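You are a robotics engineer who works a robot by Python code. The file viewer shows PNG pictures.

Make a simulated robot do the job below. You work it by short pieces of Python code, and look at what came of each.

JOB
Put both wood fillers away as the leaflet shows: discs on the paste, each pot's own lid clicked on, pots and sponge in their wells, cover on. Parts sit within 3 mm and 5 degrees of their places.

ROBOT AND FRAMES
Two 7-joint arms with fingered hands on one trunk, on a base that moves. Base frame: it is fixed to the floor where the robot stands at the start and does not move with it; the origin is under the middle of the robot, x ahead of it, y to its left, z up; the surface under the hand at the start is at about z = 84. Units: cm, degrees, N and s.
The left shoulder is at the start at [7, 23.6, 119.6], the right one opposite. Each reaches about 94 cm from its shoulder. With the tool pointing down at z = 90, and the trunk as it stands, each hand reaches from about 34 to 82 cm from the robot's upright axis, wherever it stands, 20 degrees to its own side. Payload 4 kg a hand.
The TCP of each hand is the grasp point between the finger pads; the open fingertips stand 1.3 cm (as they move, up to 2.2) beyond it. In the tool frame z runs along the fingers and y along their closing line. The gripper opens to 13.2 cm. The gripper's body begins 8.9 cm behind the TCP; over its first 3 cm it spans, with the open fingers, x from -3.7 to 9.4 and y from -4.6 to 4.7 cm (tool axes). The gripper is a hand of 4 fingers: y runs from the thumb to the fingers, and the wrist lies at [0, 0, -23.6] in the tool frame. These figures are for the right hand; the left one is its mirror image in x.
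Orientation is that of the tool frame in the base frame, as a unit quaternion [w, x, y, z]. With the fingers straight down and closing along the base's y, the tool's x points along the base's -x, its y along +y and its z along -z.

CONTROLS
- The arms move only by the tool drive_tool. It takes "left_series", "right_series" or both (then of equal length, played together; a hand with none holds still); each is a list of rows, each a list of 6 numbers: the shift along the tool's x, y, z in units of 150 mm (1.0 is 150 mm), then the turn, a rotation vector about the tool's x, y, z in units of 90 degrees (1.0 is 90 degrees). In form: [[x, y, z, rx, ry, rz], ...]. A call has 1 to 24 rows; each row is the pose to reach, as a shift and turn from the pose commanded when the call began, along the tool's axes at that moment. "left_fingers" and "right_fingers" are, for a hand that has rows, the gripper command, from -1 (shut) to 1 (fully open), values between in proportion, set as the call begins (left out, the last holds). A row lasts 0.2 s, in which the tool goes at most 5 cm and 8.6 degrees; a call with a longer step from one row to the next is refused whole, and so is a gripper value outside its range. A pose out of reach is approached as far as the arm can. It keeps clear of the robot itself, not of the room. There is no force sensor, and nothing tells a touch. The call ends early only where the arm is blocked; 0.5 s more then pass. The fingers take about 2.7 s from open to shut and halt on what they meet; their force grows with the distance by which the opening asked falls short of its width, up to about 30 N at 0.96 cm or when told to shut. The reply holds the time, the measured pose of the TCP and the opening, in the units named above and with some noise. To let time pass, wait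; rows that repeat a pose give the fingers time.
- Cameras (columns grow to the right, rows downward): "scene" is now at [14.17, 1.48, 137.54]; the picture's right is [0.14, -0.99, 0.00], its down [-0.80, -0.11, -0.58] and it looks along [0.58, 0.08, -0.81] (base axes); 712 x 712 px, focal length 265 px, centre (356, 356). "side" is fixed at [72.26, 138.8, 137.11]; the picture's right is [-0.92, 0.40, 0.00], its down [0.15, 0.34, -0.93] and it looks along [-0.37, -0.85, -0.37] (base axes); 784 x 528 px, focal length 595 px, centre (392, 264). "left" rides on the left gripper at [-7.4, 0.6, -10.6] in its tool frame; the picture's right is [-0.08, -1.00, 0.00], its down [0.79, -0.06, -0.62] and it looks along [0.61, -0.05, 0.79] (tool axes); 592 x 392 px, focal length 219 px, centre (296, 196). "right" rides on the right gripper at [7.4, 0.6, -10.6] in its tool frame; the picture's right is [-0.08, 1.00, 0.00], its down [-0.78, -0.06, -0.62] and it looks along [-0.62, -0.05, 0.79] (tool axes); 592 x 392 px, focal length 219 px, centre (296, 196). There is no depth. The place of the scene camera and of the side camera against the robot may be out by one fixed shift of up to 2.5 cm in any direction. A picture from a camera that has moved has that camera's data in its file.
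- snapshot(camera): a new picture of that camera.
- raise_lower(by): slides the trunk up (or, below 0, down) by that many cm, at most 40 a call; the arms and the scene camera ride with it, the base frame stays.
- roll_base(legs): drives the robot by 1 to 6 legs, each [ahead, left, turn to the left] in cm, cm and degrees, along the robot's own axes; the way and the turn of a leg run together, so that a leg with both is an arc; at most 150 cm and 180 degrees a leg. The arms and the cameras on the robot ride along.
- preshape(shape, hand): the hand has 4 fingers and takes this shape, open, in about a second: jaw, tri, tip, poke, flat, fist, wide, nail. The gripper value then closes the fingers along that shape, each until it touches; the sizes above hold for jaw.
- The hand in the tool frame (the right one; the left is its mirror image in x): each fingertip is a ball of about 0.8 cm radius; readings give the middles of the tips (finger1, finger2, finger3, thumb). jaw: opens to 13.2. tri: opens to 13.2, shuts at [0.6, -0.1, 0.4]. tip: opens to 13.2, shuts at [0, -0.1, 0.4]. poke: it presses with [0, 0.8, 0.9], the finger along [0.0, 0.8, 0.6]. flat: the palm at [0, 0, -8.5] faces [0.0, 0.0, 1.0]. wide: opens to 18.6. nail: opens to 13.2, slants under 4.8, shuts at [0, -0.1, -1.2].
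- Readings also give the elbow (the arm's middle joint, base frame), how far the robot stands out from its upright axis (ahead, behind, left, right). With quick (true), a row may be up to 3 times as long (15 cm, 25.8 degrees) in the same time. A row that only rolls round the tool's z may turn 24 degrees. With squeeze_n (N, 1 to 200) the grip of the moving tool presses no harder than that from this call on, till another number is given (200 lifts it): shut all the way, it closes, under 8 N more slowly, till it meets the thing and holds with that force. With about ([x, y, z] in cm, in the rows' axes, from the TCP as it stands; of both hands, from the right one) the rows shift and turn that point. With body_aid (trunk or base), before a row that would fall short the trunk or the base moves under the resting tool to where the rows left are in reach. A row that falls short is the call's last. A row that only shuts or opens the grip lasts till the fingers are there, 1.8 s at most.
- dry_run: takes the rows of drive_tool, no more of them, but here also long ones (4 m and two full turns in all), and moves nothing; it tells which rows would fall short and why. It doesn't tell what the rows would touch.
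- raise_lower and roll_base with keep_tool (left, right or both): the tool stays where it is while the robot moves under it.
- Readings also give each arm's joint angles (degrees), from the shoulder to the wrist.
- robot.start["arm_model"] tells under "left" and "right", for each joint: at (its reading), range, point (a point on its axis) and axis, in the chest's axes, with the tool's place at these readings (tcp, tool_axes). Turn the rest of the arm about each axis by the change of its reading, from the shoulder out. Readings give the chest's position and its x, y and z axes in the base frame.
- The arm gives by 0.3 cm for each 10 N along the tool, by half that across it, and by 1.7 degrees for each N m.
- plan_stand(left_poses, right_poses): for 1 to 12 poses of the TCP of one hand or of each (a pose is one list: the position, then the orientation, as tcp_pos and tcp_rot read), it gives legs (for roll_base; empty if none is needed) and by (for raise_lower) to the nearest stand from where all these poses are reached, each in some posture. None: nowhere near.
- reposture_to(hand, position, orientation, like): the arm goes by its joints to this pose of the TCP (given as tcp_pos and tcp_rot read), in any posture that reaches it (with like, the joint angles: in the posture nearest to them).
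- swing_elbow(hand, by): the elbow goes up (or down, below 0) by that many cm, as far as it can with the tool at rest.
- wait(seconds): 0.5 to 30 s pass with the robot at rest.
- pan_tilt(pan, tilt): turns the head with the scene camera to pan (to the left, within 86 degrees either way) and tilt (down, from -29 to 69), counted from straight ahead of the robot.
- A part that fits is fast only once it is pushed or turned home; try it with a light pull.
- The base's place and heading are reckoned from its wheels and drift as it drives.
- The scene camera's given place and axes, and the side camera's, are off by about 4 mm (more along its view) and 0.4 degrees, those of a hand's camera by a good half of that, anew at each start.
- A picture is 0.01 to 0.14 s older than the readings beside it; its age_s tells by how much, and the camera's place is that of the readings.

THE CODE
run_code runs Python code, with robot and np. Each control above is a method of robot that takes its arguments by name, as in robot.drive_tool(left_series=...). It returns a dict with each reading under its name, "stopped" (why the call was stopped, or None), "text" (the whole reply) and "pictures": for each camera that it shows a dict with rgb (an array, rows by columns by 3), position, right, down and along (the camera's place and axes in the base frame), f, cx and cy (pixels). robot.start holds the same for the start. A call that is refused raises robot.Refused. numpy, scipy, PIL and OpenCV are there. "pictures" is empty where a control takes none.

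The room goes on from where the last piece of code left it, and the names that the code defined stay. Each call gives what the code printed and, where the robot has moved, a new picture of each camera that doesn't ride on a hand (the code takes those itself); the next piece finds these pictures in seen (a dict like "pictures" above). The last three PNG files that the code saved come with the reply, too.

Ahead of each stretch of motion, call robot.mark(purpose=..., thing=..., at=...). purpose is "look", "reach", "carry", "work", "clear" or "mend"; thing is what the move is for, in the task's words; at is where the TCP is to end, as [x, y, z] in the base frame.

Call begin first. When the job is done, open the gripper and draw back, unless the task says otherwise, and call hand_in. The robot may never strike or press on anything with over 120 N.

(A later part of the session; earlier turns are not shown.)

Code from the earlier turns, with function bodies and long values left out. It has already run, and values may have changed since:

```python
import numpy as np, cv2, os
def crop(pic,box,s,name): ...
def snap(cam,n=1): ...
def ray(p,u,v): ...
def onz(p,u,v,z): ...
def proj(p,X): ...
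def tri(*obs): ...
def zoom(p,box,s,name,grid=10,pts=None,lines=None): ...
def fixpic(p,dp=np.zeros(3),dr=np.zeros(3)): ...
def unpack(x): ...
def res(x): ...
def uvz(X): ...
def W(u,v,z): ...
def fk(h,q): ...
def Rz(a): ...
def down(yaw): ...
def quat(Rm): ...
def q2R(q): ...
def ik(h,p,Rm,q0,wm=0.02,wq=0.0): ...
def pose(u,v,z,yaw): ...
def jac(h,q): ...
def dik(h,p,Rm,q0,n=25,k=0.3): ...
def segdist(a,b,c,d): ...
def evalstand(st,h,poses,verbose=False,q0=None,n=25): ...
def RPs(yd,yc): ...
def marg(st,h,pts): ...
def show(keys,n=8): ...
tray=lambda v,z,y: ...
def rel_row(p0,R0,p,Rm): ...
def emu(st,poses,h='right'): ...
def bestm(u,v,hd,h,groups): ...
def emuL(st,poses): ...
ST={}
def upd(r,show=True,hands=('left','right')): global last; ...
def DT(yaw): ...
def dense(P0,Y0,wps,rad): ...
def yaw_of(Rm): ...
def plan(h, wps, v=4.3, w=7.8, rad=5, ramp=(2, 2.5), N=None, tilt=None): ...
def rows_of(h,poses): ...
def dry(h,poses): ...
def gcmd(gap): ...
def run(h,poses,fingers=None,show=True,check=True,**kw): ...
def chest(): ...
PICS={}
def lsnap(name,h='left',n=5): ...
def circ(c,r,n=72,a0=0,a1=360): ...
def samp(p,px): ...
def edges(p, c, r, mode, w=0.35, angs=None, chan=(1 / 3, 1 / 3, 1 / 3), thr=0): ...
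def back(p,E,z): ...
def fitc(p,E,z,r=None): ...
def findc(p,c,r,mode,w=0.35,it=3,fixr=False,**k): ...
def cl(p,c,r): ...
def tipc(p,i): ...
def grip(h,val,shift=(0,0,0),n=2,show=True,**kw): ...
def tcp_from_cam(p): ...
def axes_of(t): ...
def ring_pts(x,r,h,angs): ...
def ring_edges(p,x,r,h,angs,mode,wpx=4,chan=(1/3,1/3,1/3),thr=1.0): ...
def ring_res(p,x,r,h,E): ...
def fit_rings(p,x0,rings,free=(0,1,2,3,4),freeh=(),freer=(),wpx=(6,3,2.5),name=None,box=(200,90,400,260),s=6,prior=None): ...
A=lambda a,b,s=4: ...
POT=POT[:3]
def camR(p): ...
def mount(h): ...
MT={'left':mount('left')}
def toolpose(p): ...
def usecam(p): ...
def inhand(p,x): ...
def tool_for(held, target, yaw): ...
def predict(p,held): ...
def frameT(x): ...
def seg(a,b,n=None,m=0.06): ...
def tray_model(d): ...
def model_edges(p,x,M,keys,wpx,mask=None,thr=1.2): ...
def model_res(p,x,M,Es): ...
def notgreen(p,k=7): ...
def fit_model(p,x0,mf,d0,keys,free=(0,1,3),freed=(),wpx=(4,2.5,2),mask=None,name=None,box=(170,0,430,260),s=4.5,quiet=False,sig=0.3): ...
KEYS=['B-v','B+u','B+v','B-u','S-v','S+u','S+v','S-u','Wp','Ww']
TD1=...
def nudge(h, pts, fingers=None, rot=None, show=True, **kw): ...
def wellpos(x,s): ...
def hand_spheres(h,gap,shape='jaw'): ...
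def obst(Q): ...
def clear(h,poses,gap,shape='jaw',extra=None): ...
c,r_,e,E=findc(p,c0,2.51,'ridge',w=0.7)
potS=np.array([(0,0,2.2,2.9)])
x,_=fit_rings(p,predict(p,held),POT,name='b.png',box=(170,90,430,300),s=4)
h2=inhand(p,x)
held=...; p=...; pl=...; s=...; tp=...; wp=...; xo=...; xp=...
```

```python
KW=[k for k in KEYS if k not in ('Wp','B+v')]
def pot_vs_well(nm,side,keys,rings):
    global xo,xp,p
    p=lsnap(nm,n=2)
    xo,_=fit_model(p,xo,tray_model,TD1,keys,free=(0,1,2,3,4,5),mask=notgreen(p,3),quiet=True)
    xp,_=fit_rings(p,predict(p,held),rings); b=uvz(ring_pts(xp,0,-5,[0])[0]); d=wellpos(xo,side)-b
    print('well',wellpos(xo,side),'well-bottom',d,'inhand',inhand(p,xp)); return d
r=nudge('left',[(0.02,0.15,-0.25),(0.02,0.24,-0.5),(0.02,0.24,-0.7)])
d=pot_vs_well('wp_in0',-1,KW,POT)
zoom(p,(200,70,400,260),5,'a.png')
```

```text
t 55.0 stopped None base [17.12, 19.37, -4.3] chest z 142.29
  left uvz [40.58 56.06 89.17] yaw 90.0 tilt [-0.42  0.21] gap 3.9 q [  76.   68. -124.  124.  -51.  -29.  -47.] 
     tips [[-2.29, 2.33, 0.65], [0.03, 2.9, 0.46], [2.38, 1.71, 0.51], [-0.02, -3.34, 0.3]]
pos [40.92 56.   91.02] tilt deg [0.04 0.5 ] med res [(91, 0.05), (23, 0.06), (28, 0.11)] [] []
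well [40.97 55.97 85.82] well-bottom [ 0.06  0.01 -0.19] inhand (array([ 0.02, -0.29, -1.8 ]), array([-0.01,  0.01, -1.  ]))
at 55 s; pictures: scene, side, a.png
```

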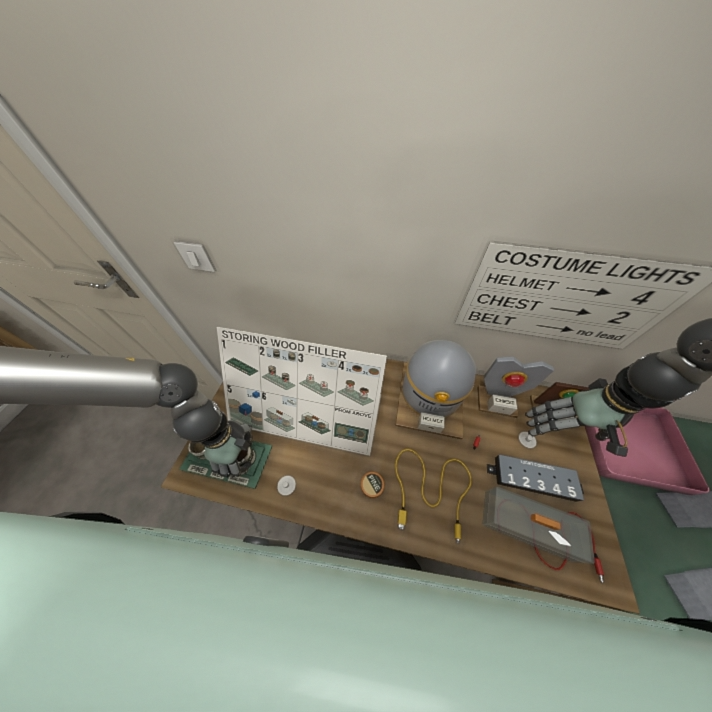

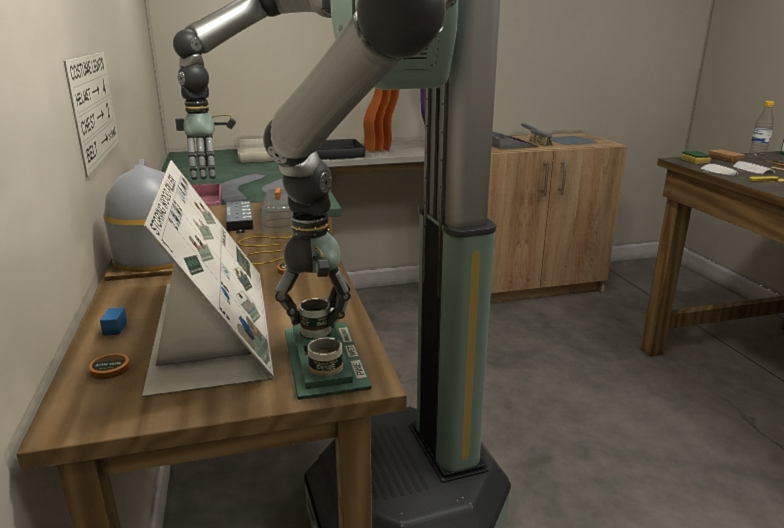

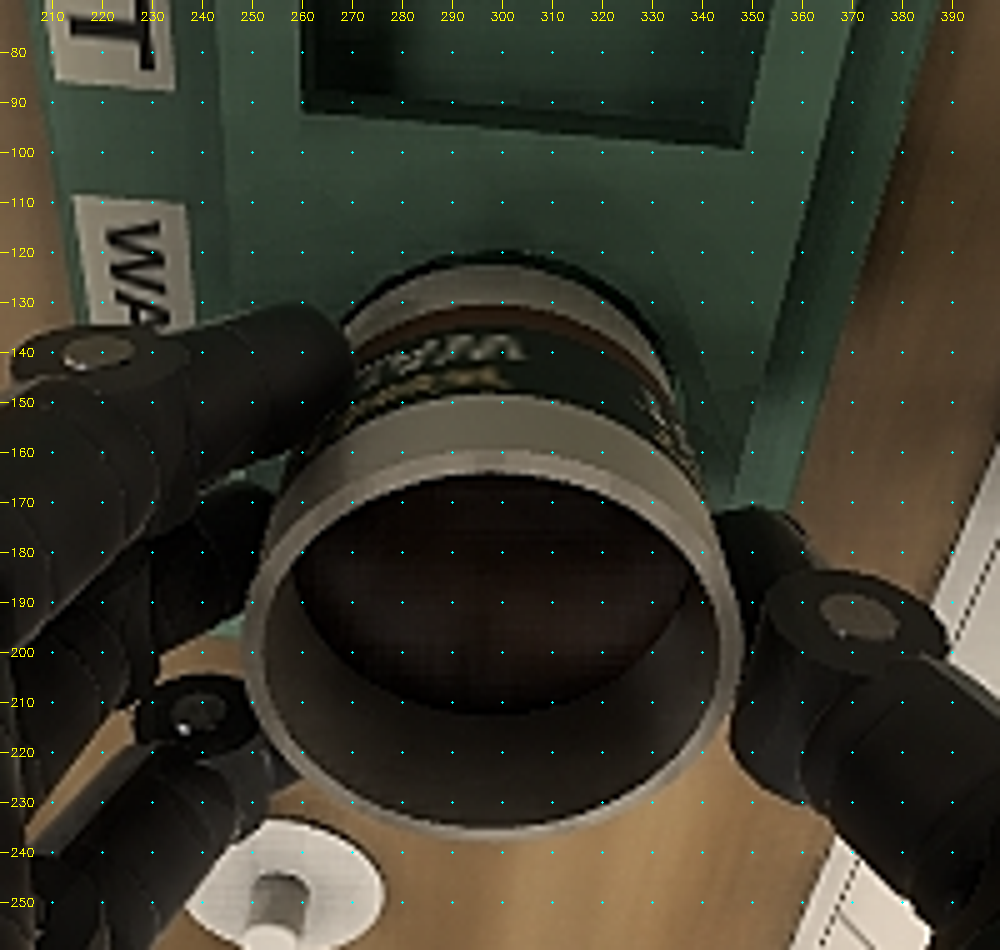

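```python
dz=-(0.19+1.26+0.03)
r=nudge('left',[(0.03,0,dz*f) for f in (0.15,0.4,0.65,0.87,1)])
d=pot_vs_well('wp_in2',-1,[k for k in KW if k!='Ww'],[POT[0],POT[2]])
if d[2]>1.1:
    robot.mark(purpose='clear',thing='walnut pot',at=list(W(40.6,55,94)))
    r=grip('left',gcmd(7.2),n=1)
    d=pot_vs_well('wp_rel',-1,[k for k in KW if k!='Ww'],[POT[0],POT[2]])
zoom(p,(170,40,430,300),4.5,'a.png')
```

```text
t 56.4 stopped None base [17.12, 19.37, -4.3] chest z 142.29
  left uvz [40.62 56.03 87.68] yaw 90.0 tilt [-0.42  0.21] gap 3.9 q [  74.   67. -125.  122.  -48.  -29.  -48.] 
     tips [[-2.29, 2.31, 0.51], [0.03, 2.9, 0.46], [2.38, 1.71, 0.51], [-0.02, -3.34, 0.3]]
pos [40.81 55.97 89.48] tilt deg [ 0.02 -0.09] med res [(91, 0.07), (28, 0.07)] [] []
well [40.87 55.9  85.74] well-bottom [ 0.06 -0.07  1.25] inhand (array([ 0.04, -0.3 , -1.82]), array([-0.  ,  0.01, -1.  ]))
t 58.0 stopped None base [17.12, 19.37, -4.3] chest z 142.29
  left uvz [40.63 56.05 87.67] yaw 90.0 tilt [-0.42  0.21] gap 7.38 q [  74.   67. -125.  122.  -48.  -29.  -48.] 
     tips [[-2.3, 4.47, 0.62], [0.02, 4.39, 0.49], [2.3, 4.42, 0.56], [0.01, -4.68, 0.4]]
pos [40.82 55.96 89.49] tilt deg [-0.01 -0.19] med res [(91, 0.06), (28, 0.09)] [] []
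well [40.87 55.9  85.74] well-bottom [ 0.05 -0.07  1.26] inhand (array([ 0.05, -0.29, -1.83]), array([-0.  ,  0.01, -1.  ]))
at 58 s; pictures: scene, side, a.png
```

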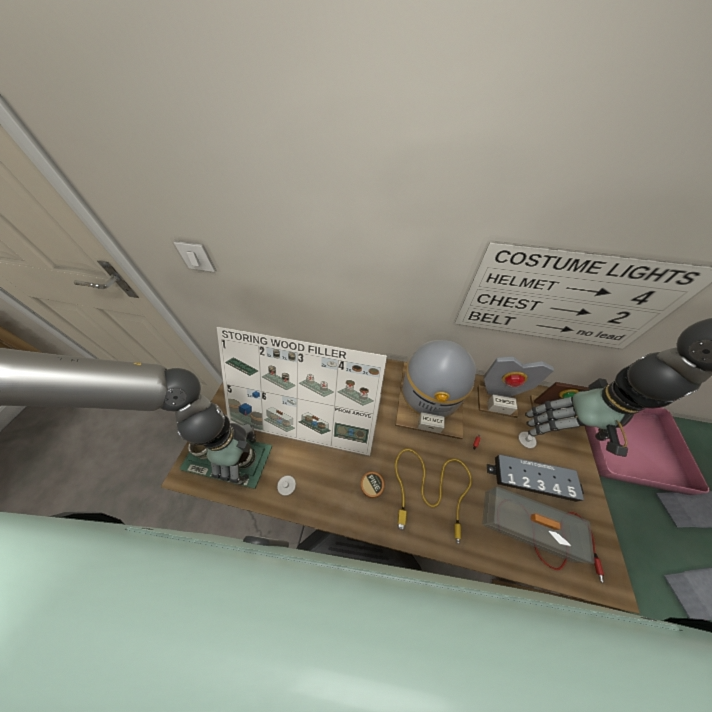

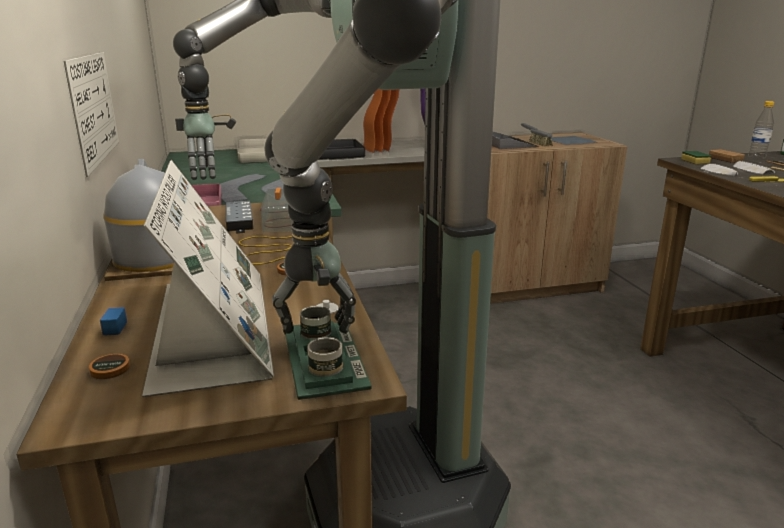

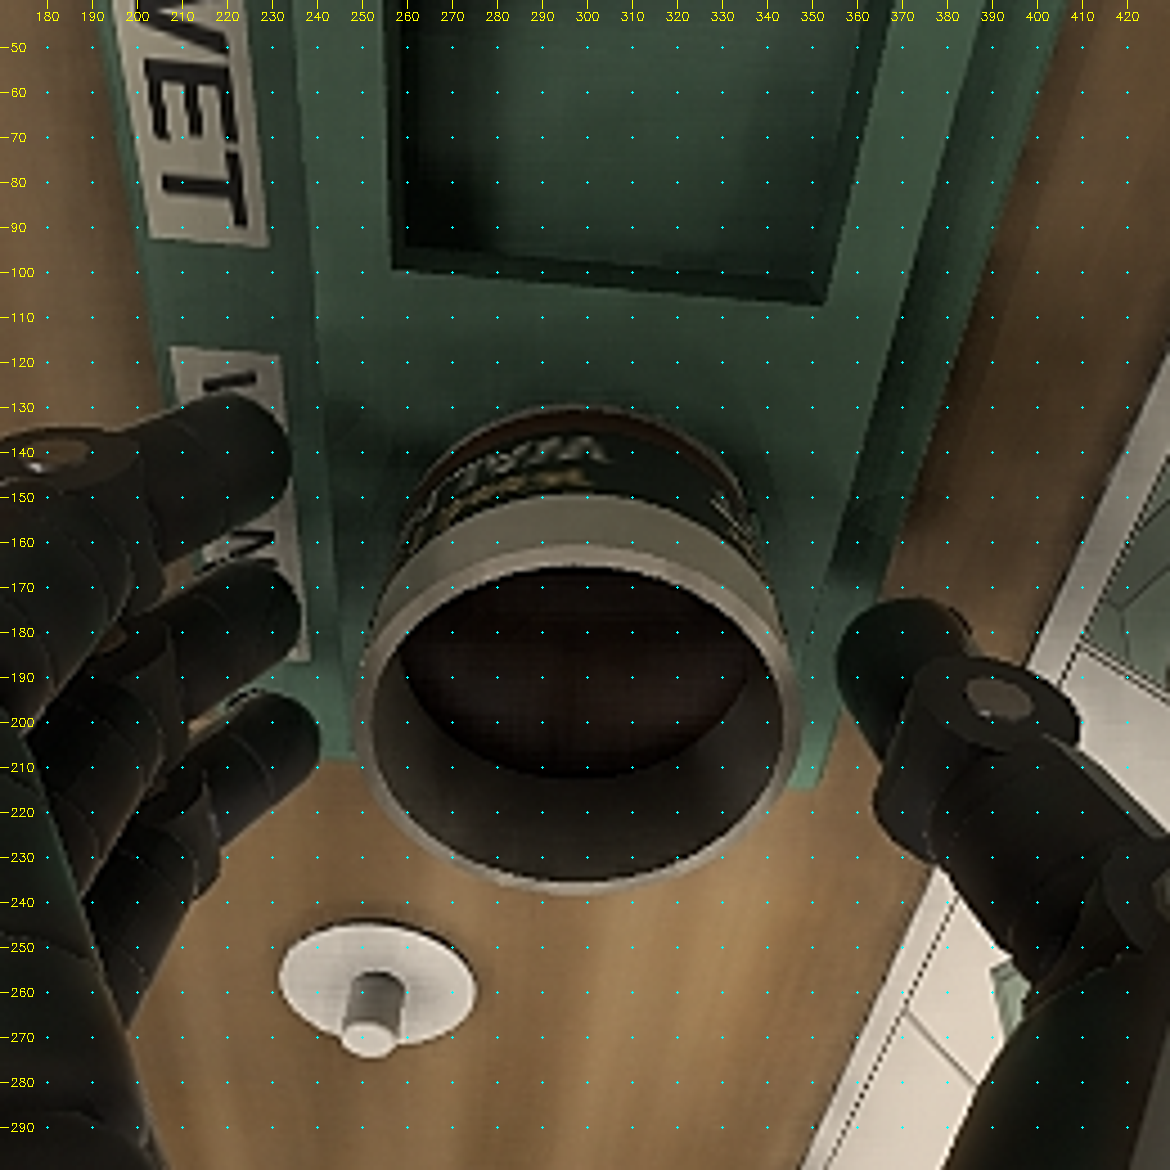

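```python
p=PICS['wp_rel']
c0=uvz(onz(p,253.2,257.7,83.95)); print(c0)
DISC=[dict(r=2.28,h=0,a=np.r_[A(0,235),A(290,360)],m='fall'),dict(r=0.6,h=1.55,a=A(0,360,10),m='fall',w=2.5)]
xd,DISC=fit_rings(p,np.r_[c0,0,0],DISC,free=(0,1),freeh=(1,),freer=(0,1),wpx=(3,2,2),name='a.png',box=(220,230,290,290),s=14)
for nm,x0 in [('wp_rel',xp),('pp_rel',[40.87,67.6,89.58,0,0])]:
    _,g=fit_rings(PICS[nm],x0,[dict(r=2.40,h=-2.05,a=A(205,335),m='rise')],free=(),freeh=(0,),wpx=(4,3))
robot.mark(purpose='reach',thing='near disc',at=list(W(xd[0],xd[1],85.6)))
s=uvz(ST['left']['p'])
pl=plan('left',[(s[0],s[1],93.5,90),(xd[0]-0.1,xd[1]+0.3,93,90)],rad=3.5,v=3.5,ramp=(2,3))
r=run('left',pl)
r=upd(robot.preshape(shape='tip',hand='left'),hands=('left',))
p=lsnap('d1_hover',n=2)
x,_=fit_rings(p,xd,[dict(DISC[0],a=A(0,360)),DISC[1]],free=(0,1),freeh=(1,),freer=(0,1),name='b.png',box=(100,60,480,300),s=3.5)
zoom(snap('side'),(250,190,400,350),6.5,'c.png')
```

```text
[37.11 43.54 83.95]
pos [37.13 43.3  83.95] tilt deg [0. 0.] med res [(77, 0.05), (37, 0.18)] [('h', 1, np.float64(1.41))] [('r', 0, np.float64(2.317)), ('r', 1, np.float64(0.616))]
pos [40.82 55.96 89.49] tilt deg [-0.01 -0.19] med res [(33, 0.07)] [('h', 0, np.float64(-2.0))] []
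pos [40.87 67.6  89.58] tilt deg [0. 0.] med res [(33, 0.12)] [('h', 0, np.float64(-2.0))] []
t 60.1 stopped None base [17.12, 19.37, -4.3] chest z 142.62
  left uvz [36.95 43.59 92.89] yaw 90.2 tilt [0.22 0.26] gap 7.26 q [  73.   46. -121.  136.  -66.  -39.   -8.] 
     tips [[-2.3, 4.47, 0.62], [0.02, 4.39, 0.49], [2.3, 4.42, 0.56], [-0.01, -4.64, 0.32]]
t 61.0 stopped None base [17.12, 19.37, -4.3] chest z 142.61
  left uvz [36.97 43.62 92.89] yaw 90.2 tilt [0.22 0.26] gap 13.15 q [  73.   46. -121.  136.  -66.  -39.   -9.] 
     tips [[-2.35, 10.02, -1.02], [0.03, 7.35, 0.61], [2.37, 9.77, -0.88], [-0.03, -7.46, 0.37]]
pos [37.28 43.5  83.95] tilt deg [0. 0.] med res [(91, 0.05), (34, 0.19)] [('h', 1, np.float64(1.2))] [('r', 0, np.float64(2.314)), ('r', 1, np.float64(0.558))]
at 61 s; pictures: scene, side, a.png, b.png, c.png
```

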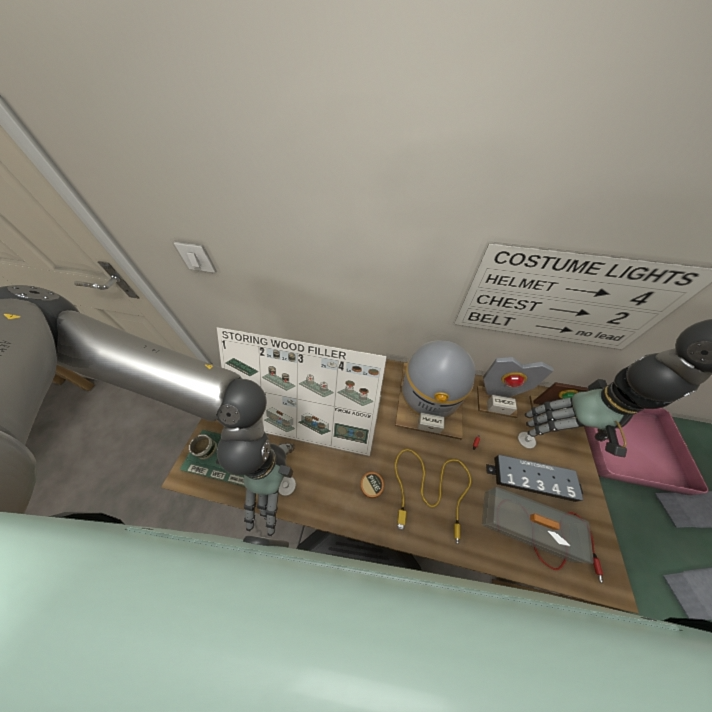

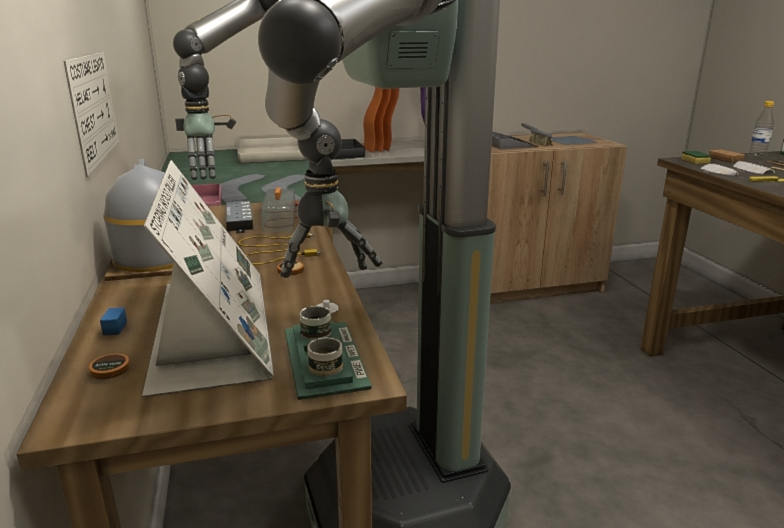

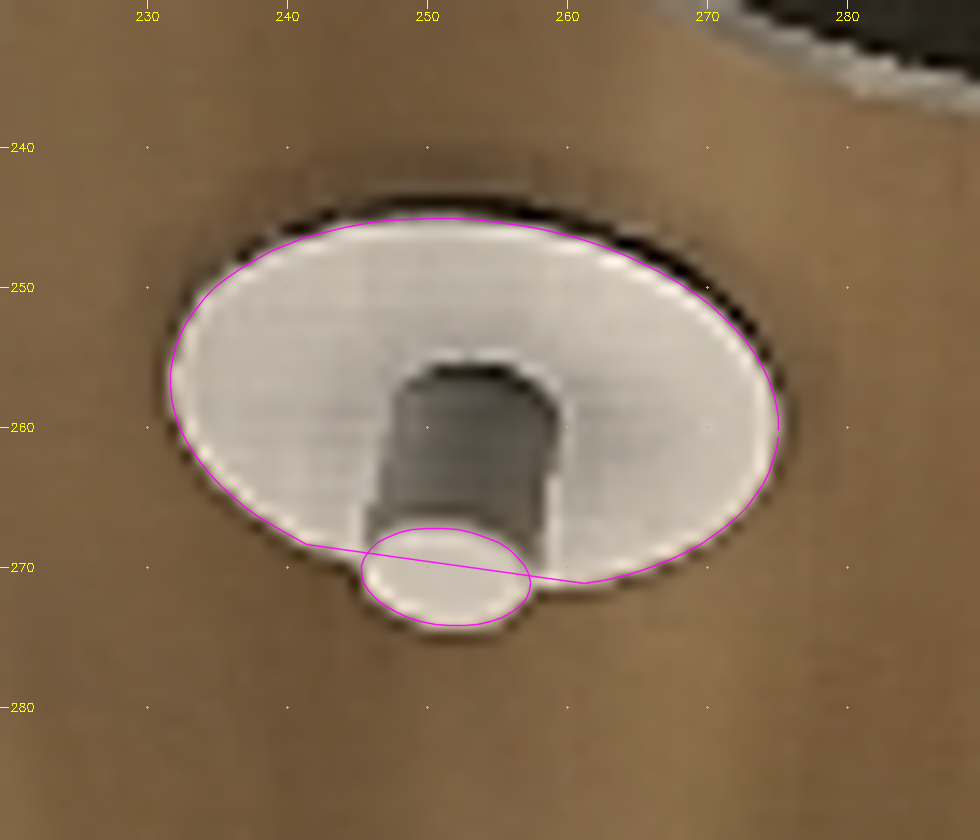

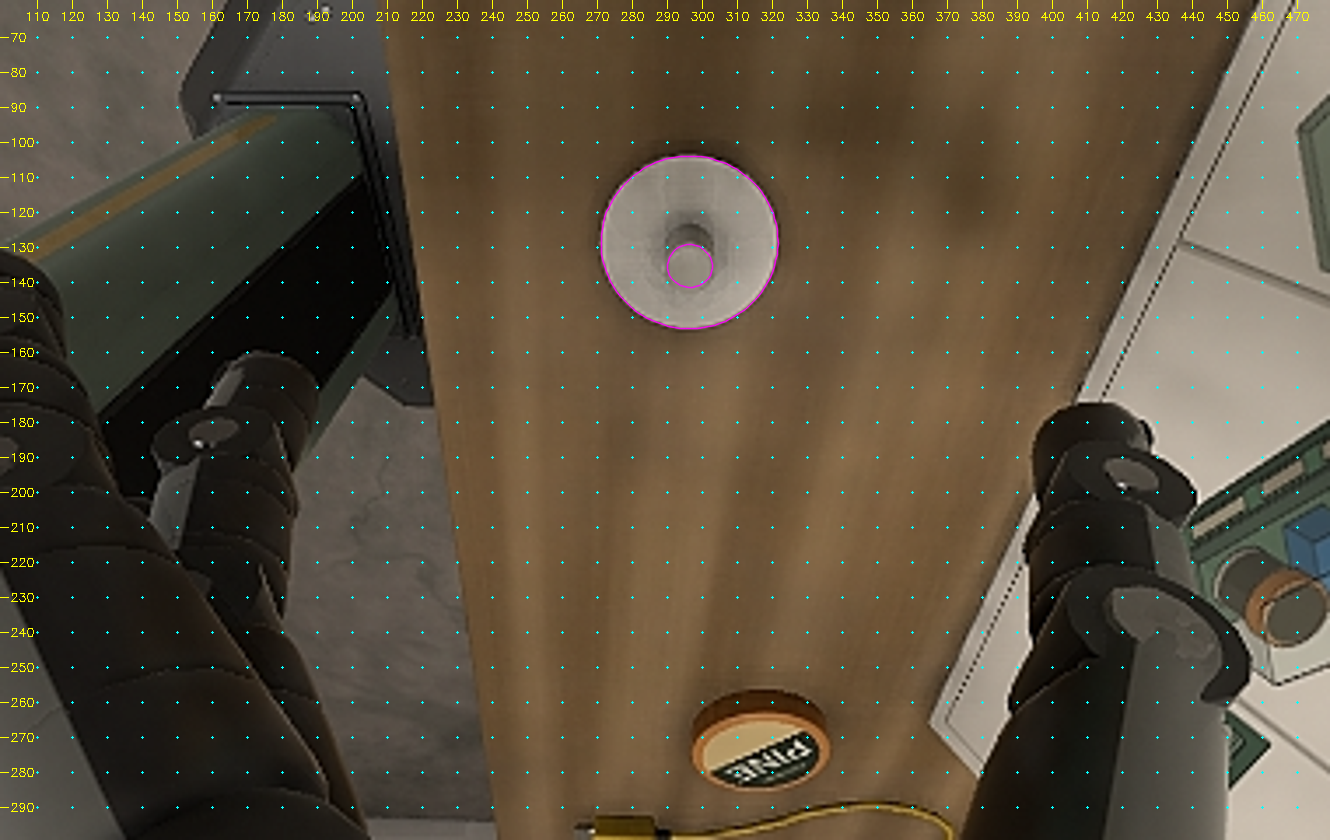

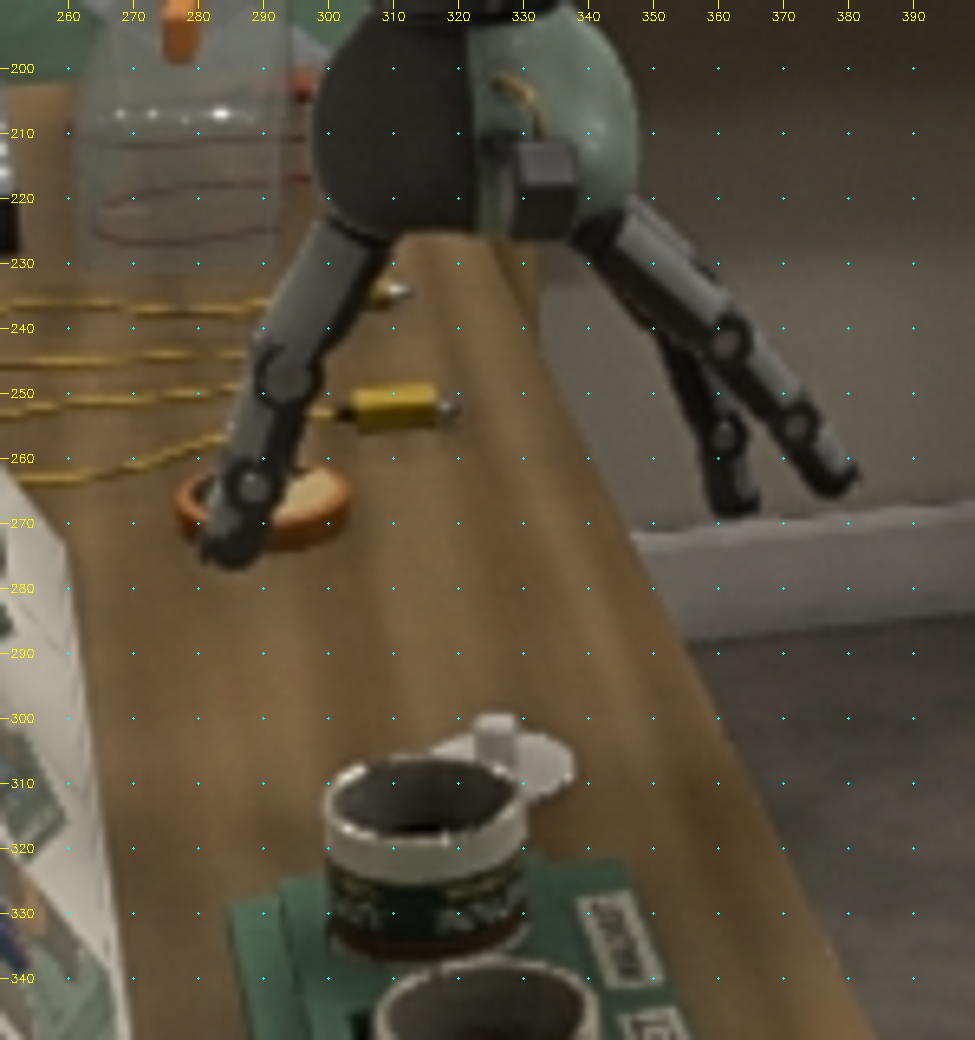

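```python
DISC=[dict(r=2.312,h=0,a=A(0,360),m='fall'),dict(r=0.6,h=1.4,a=A(20,160,10),m='fall',w=2.5)]
usecam(p); xd=x.copy()
tp=uvz(W(xd[0],xd[1],83.95)-DT(90)@np.array([0.25,-0.15,2.1])); print(tp)
robot.mark(purpose='reach',thing='near disc',at=list(W(tp[0],tp[1],85.5)))
pl=plan('left',[(tp[0],tp[1],89,90),(*tp,90)],v=1.0,rad=2,ramp=(2,4),N=10); print(len(pl))
r=run('left',pl,fingers=gcmd(2.6),squeeze_n=6)
p=lsnap('d1_pre',n=2)
x,_=fit_rings(p,xd,[dict(DISC[0],a=np.r_[A(20,160),A(235,305)]),DISC[1]],free=(0,1,2)); print(inhand(p,x))
p['tcp'],p['R']=toolpose(p)
zoom(p,(220,110,380,240),8,'a.png',lines=[tipc(p,1),tipc(p,3),cl(p,x[:3]+[0,0,1.4],0.6)])
zoom(snap('side'),(290,250,370,330),12,'b.png')
```

```text
[37.13 43.75 86.05]
10
t 63.5 stopped None base [17.12, 19.37, -4.3] chest z 142.62
  left uvz [37.28 43.65 86.16] yaw 90.2 tilt [0.22 0.26] gap 2.85 q [  66.   45. -123.  125.  -54.  -42.  -22.] 
     tips [[-2.22, 9.73, -0.79], [-0.01, 1.72, 0.43], [2.32, 9.97, -0.99], [0.07, -2.41, 0.34]]
pos [37.25 43.5  83.96] tilt deg [0. 0.] med res [(52, 0.11), (15, 1.01)] [] []
(array([ 0.16, -0.04,  2.17]), array([-0.01, -0.  , -1.  ]))
at 63 s; pictures: scene, side, a.png, b.png
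```

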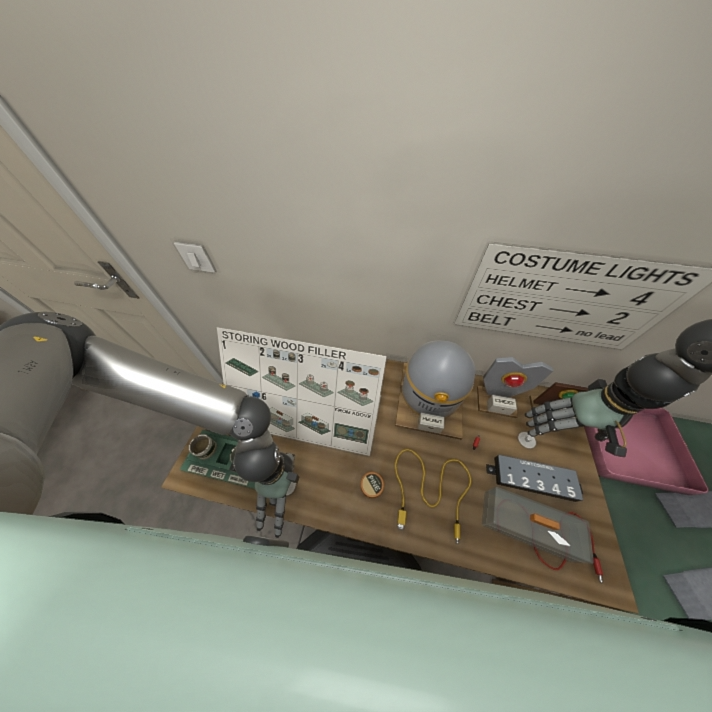

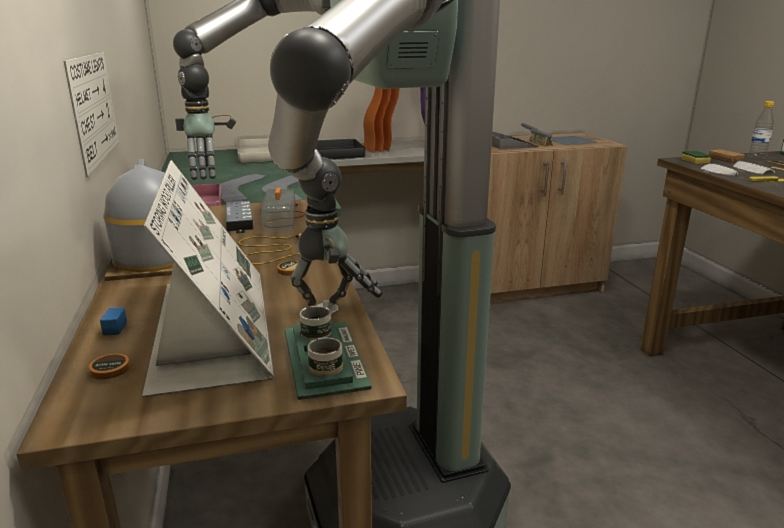

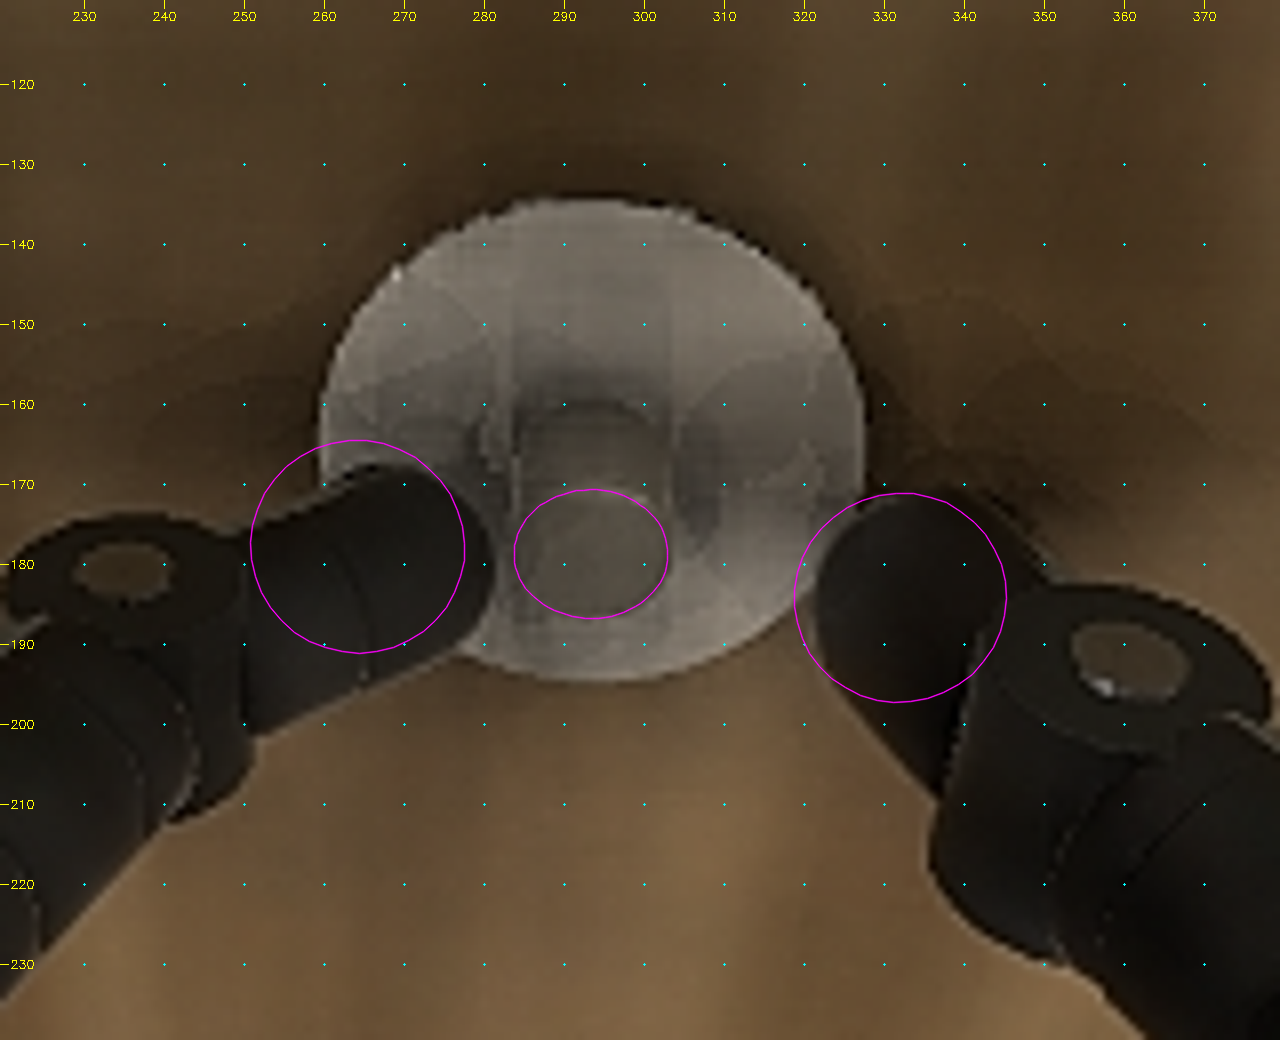

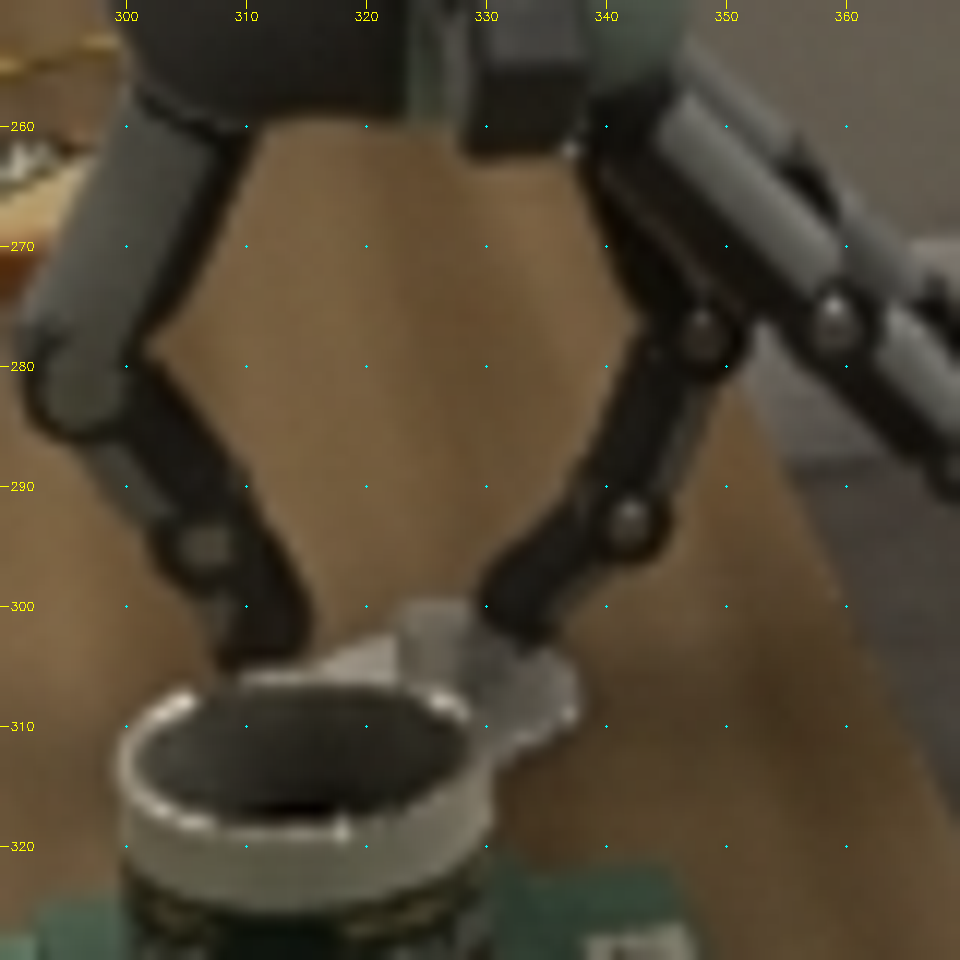

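```python
r=nudge('left',[(-0.25,0.04,-0.3),(-0.36,0.05,-0.57)])
p=lsnap('d1_pre2',n=2)
DH=[dict(DISC[0],a=np.r_[A(15,165),A(245,295)])]
x,_=fit_rings(p,xd,DH,free=(0,1,2)); print(inhand(p,x))
zoom(p,(220,110,380,240),6,'a.png')
r=grip('left',-1,n=5,squeeze_n=7)
p=lsnap('d1_grip',n=2)
x,_=fit_rings(p,x,DH); print(inhand(p,x))
zoom(p,(220,110,380,240),6,'b.png')
zoom(snap('side'),(290,250,370,330),10,'c.png')
```

```text
t 64.4 stopped None base [17.12, 19.37, -4.3] chest z 142.63
  left uvz [36.65 43.86 85.66] yaw 90.1 tilt [0.14 0.34] gap 2.66 q [  65.   45. -123.  125.  -53.  -43.  -23.] 
     tips [[-2.26, 10.11, -1.29], [-0.07, 2.03, 0.37], [2.27, 10.08, -1.13], [0.06, -2.37, 0.42]]
pos [37.25 43.46 84.07] tilt deg [0. 0.] med res [(51, 0.08)] [] []
(array([ 0.24, -0.49,  1.61]), array([-0., -0., -1.]))
t 65.9 stopped None base [17.12, 19.37, -4.3] chest z 142.51
  left uvz [36.63 43.73 85.78] yaw 90.0 tilt [-0.07 -0.09] gap 1.4 q [  65.   46. -123.  125.  -53.  -42.  -24.] 
     tips [[-2.26, 10.11, -1.29], [-0.04, 0.88, 0.48], [2.27, 10.27, -1.2], [0.09, -2.41, 0.4]]
pos [37.32 43.39 83.98] tilt deg [-0.53  0.04] med res [(51, 0.11)] [] []
(array([ 0.18, -0.6 ,  1.7 ]), array([ 0.  ,  0.01, -1.  ]))
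at 66 s; pictures: scene, side, a.png, b.png, c.png
```

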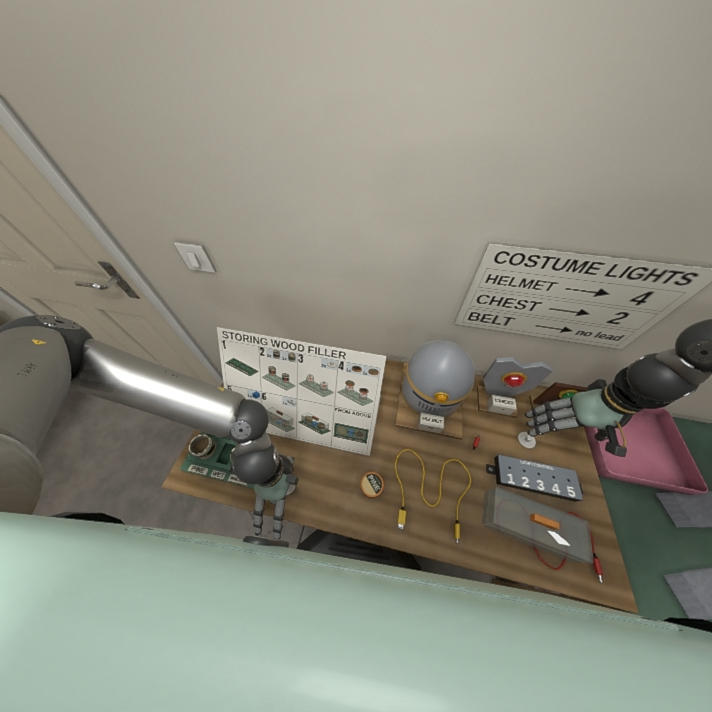

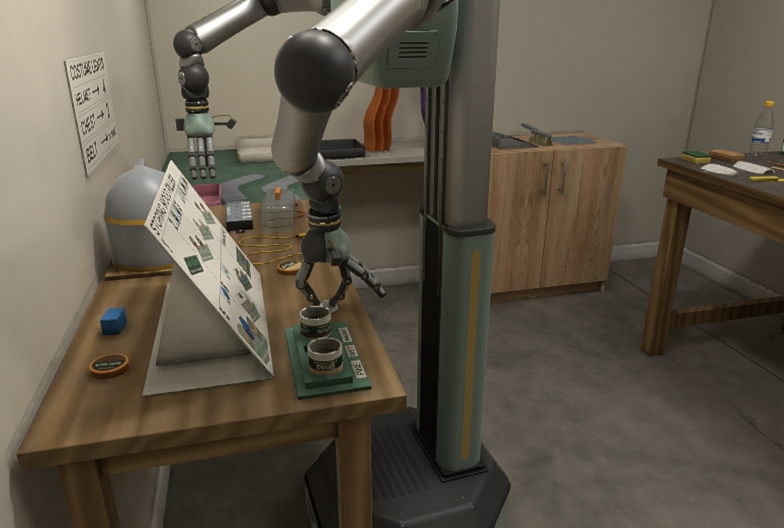

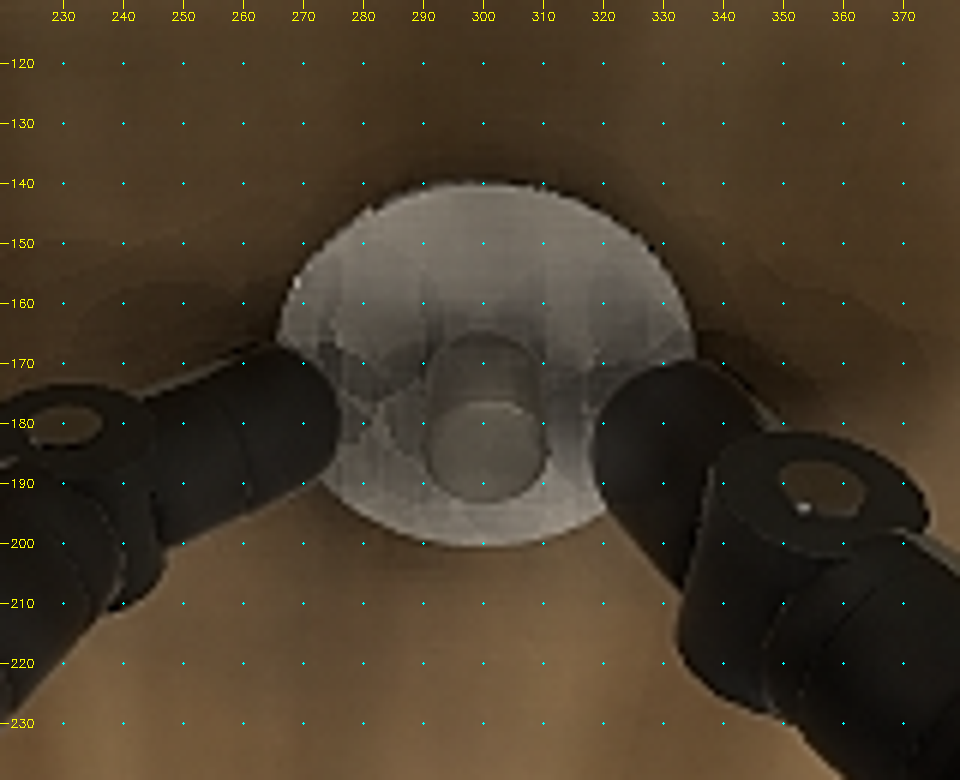

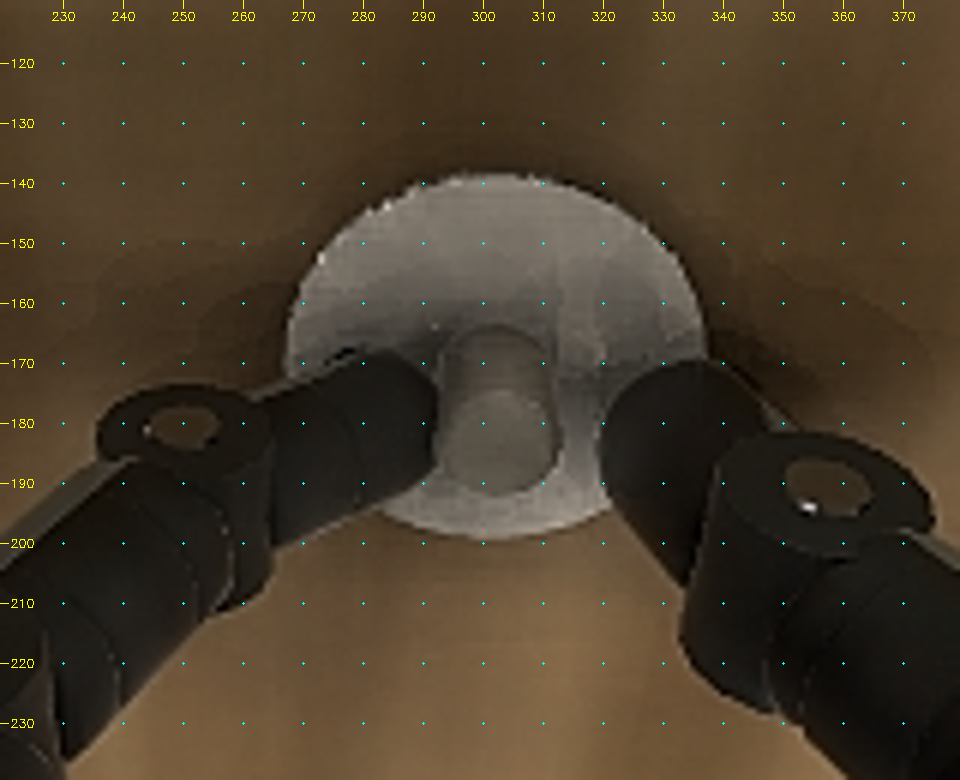

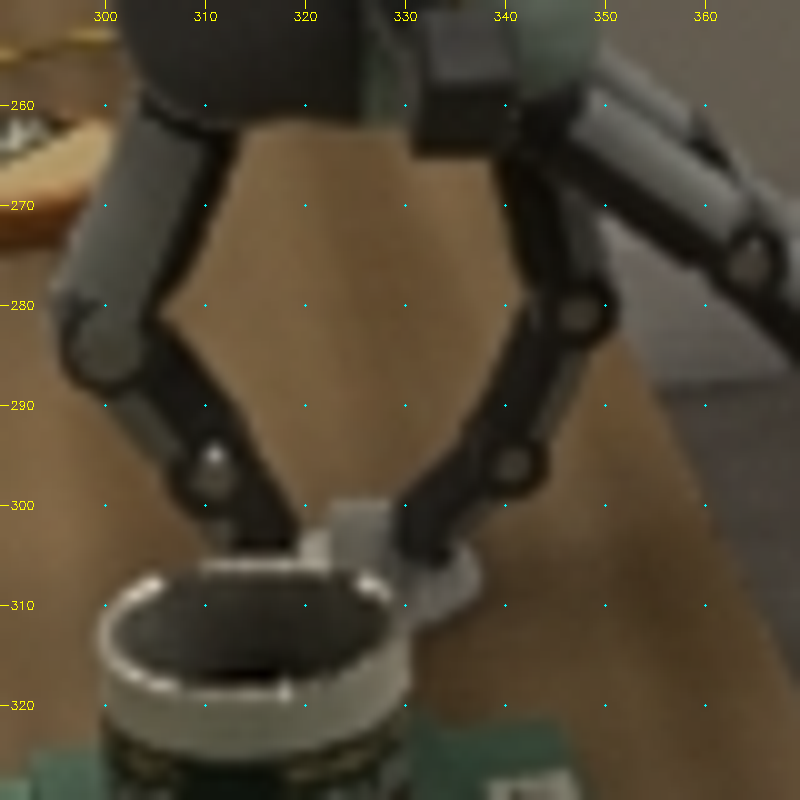

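```python
BIAS={'left':np.array([-0.33,0.2,-0.32]),'right':np.zeros(3)}
MT0={'left':mount('left')}
MT['left']=(MT0['left'][0]+BIAS['left'],MT0['left'][1])
def lsnap(name,h='left',n=2):
    p=fixpic(snap(h,n)); p['tcp']=ST[h]['p'].copy(); p['R']=ST[h]['R'].copy(); p['tips']=ST[h]['tips'].copy(); p['hand']=h
    p['raw_position']=p['position'].copy(); p['position']=p['position']+p['R']@BIAS[h]
    PICS[name]=p; return p
robot.mark(purpose='reach',thing='near disc',at=list(W(36.85,43.85,86.0)))
r=nudge('left',[(0,0,0.05),(0.15,0.1,0.32),(0.2,0.12,0.32)],fingers=gcmd(2.1))
p=lsnap('d1_pre3')
xd=np.array([37.1,43.75,84.3,0,0])
x,_=fit_rings(p,xd,DH,free=(0,1,2)); print(inhand(p,x))
zoom(p,(220,110,380,240),6,'a.png',lines=[tipc(p,1),tipc(p,3)])
```

```text
t 67.4 stopped None base [17.12, 19.37, -4.3] chest z 142.49
  left uvz [37.04 43.82 85.87] yaw 90.2 tilt [ 0.09 -0.07] gap 1.96 q [  65.   46. -123.  125.  -53.  -42.  -24.] 
     tips [[-2.31, 10.22, -1.19], [0.03, 1.56, 0.43], [2.3, 10.16, -1.13], [-0.08, -2.26, 0.39]]
pos [37.03 43.81 84.37] tilt deg [0. 0.] med res [(51, 0.11)] [] []
(array([-0.02, -0.11,  1.51]), array([ 0., -0., -1.]))
at 67 s; pictures: scene, side, a.png
```

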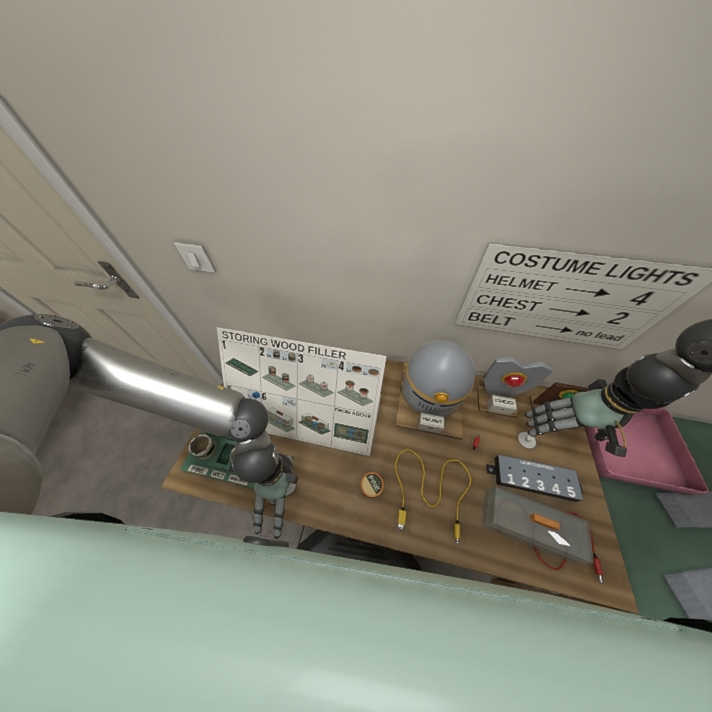

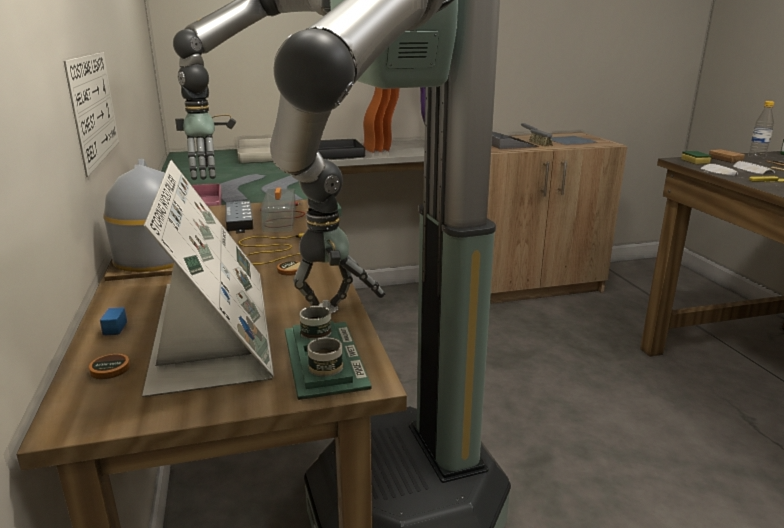

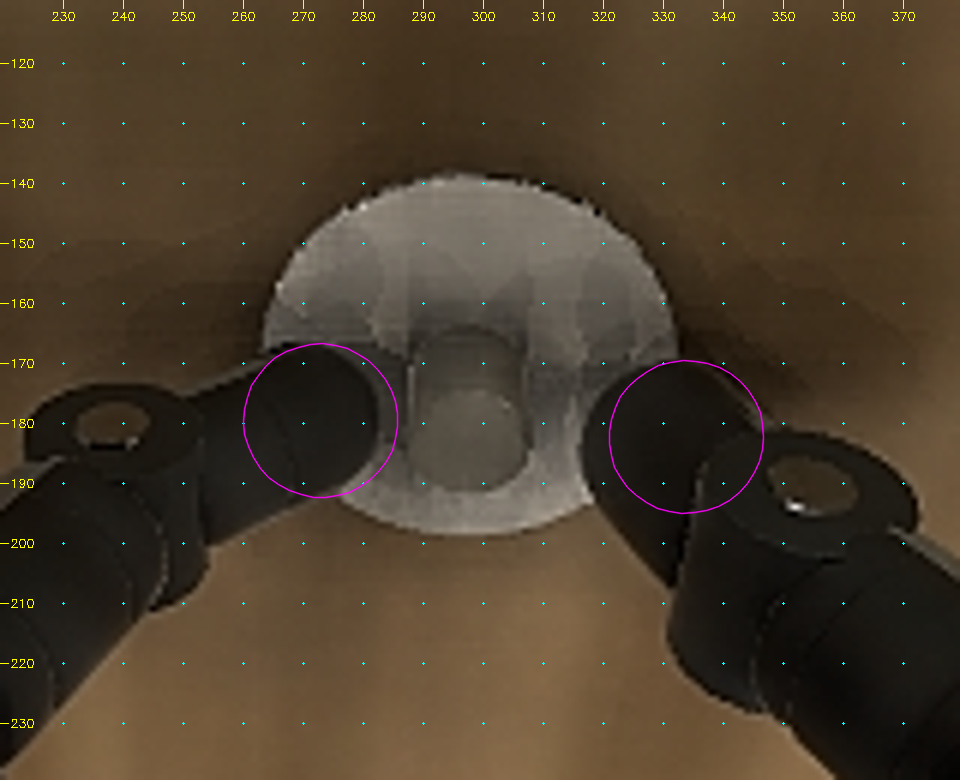

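```python
r=grip('left',-1,(0,0,0.1),n=5,squeeze_n=7)
p=lsnap('d1_grip2')
x,_=fit_rings(p,x,DH); print(inhand(p,x))
zoom(p,(220,110,380,240),6,'b.png')
zoom(snap('side'),(290,250,370,330),10,'c.png')
```

```text
t 69.5 stopped None base [17.12, 19.37, -4.3] chest z 142.49
  left uvz [36.86 43.84 86.11] yaw 90.0 tilt [ 0.09 -0.07] gap 0.87 q [  65.   46. -123.  125.  -53.  -42.  -24.] 
     tips [[-2.3, 8.45, 0.09], [0.02, 1.01, 0.54], [2.27, 7.84, 0.36], [0.07, -1.4, 0.29]]
pos [37.09 43.88 84.44] tilt deg [-2.28  0.34] med res [(51, 0.11)] [] []
(array([ 0.01, -0.08,  1.61]), array([-0.  ,  0.04, -1.  ]))
at 70 s; pictures: scene, side, b.png, c.png
```

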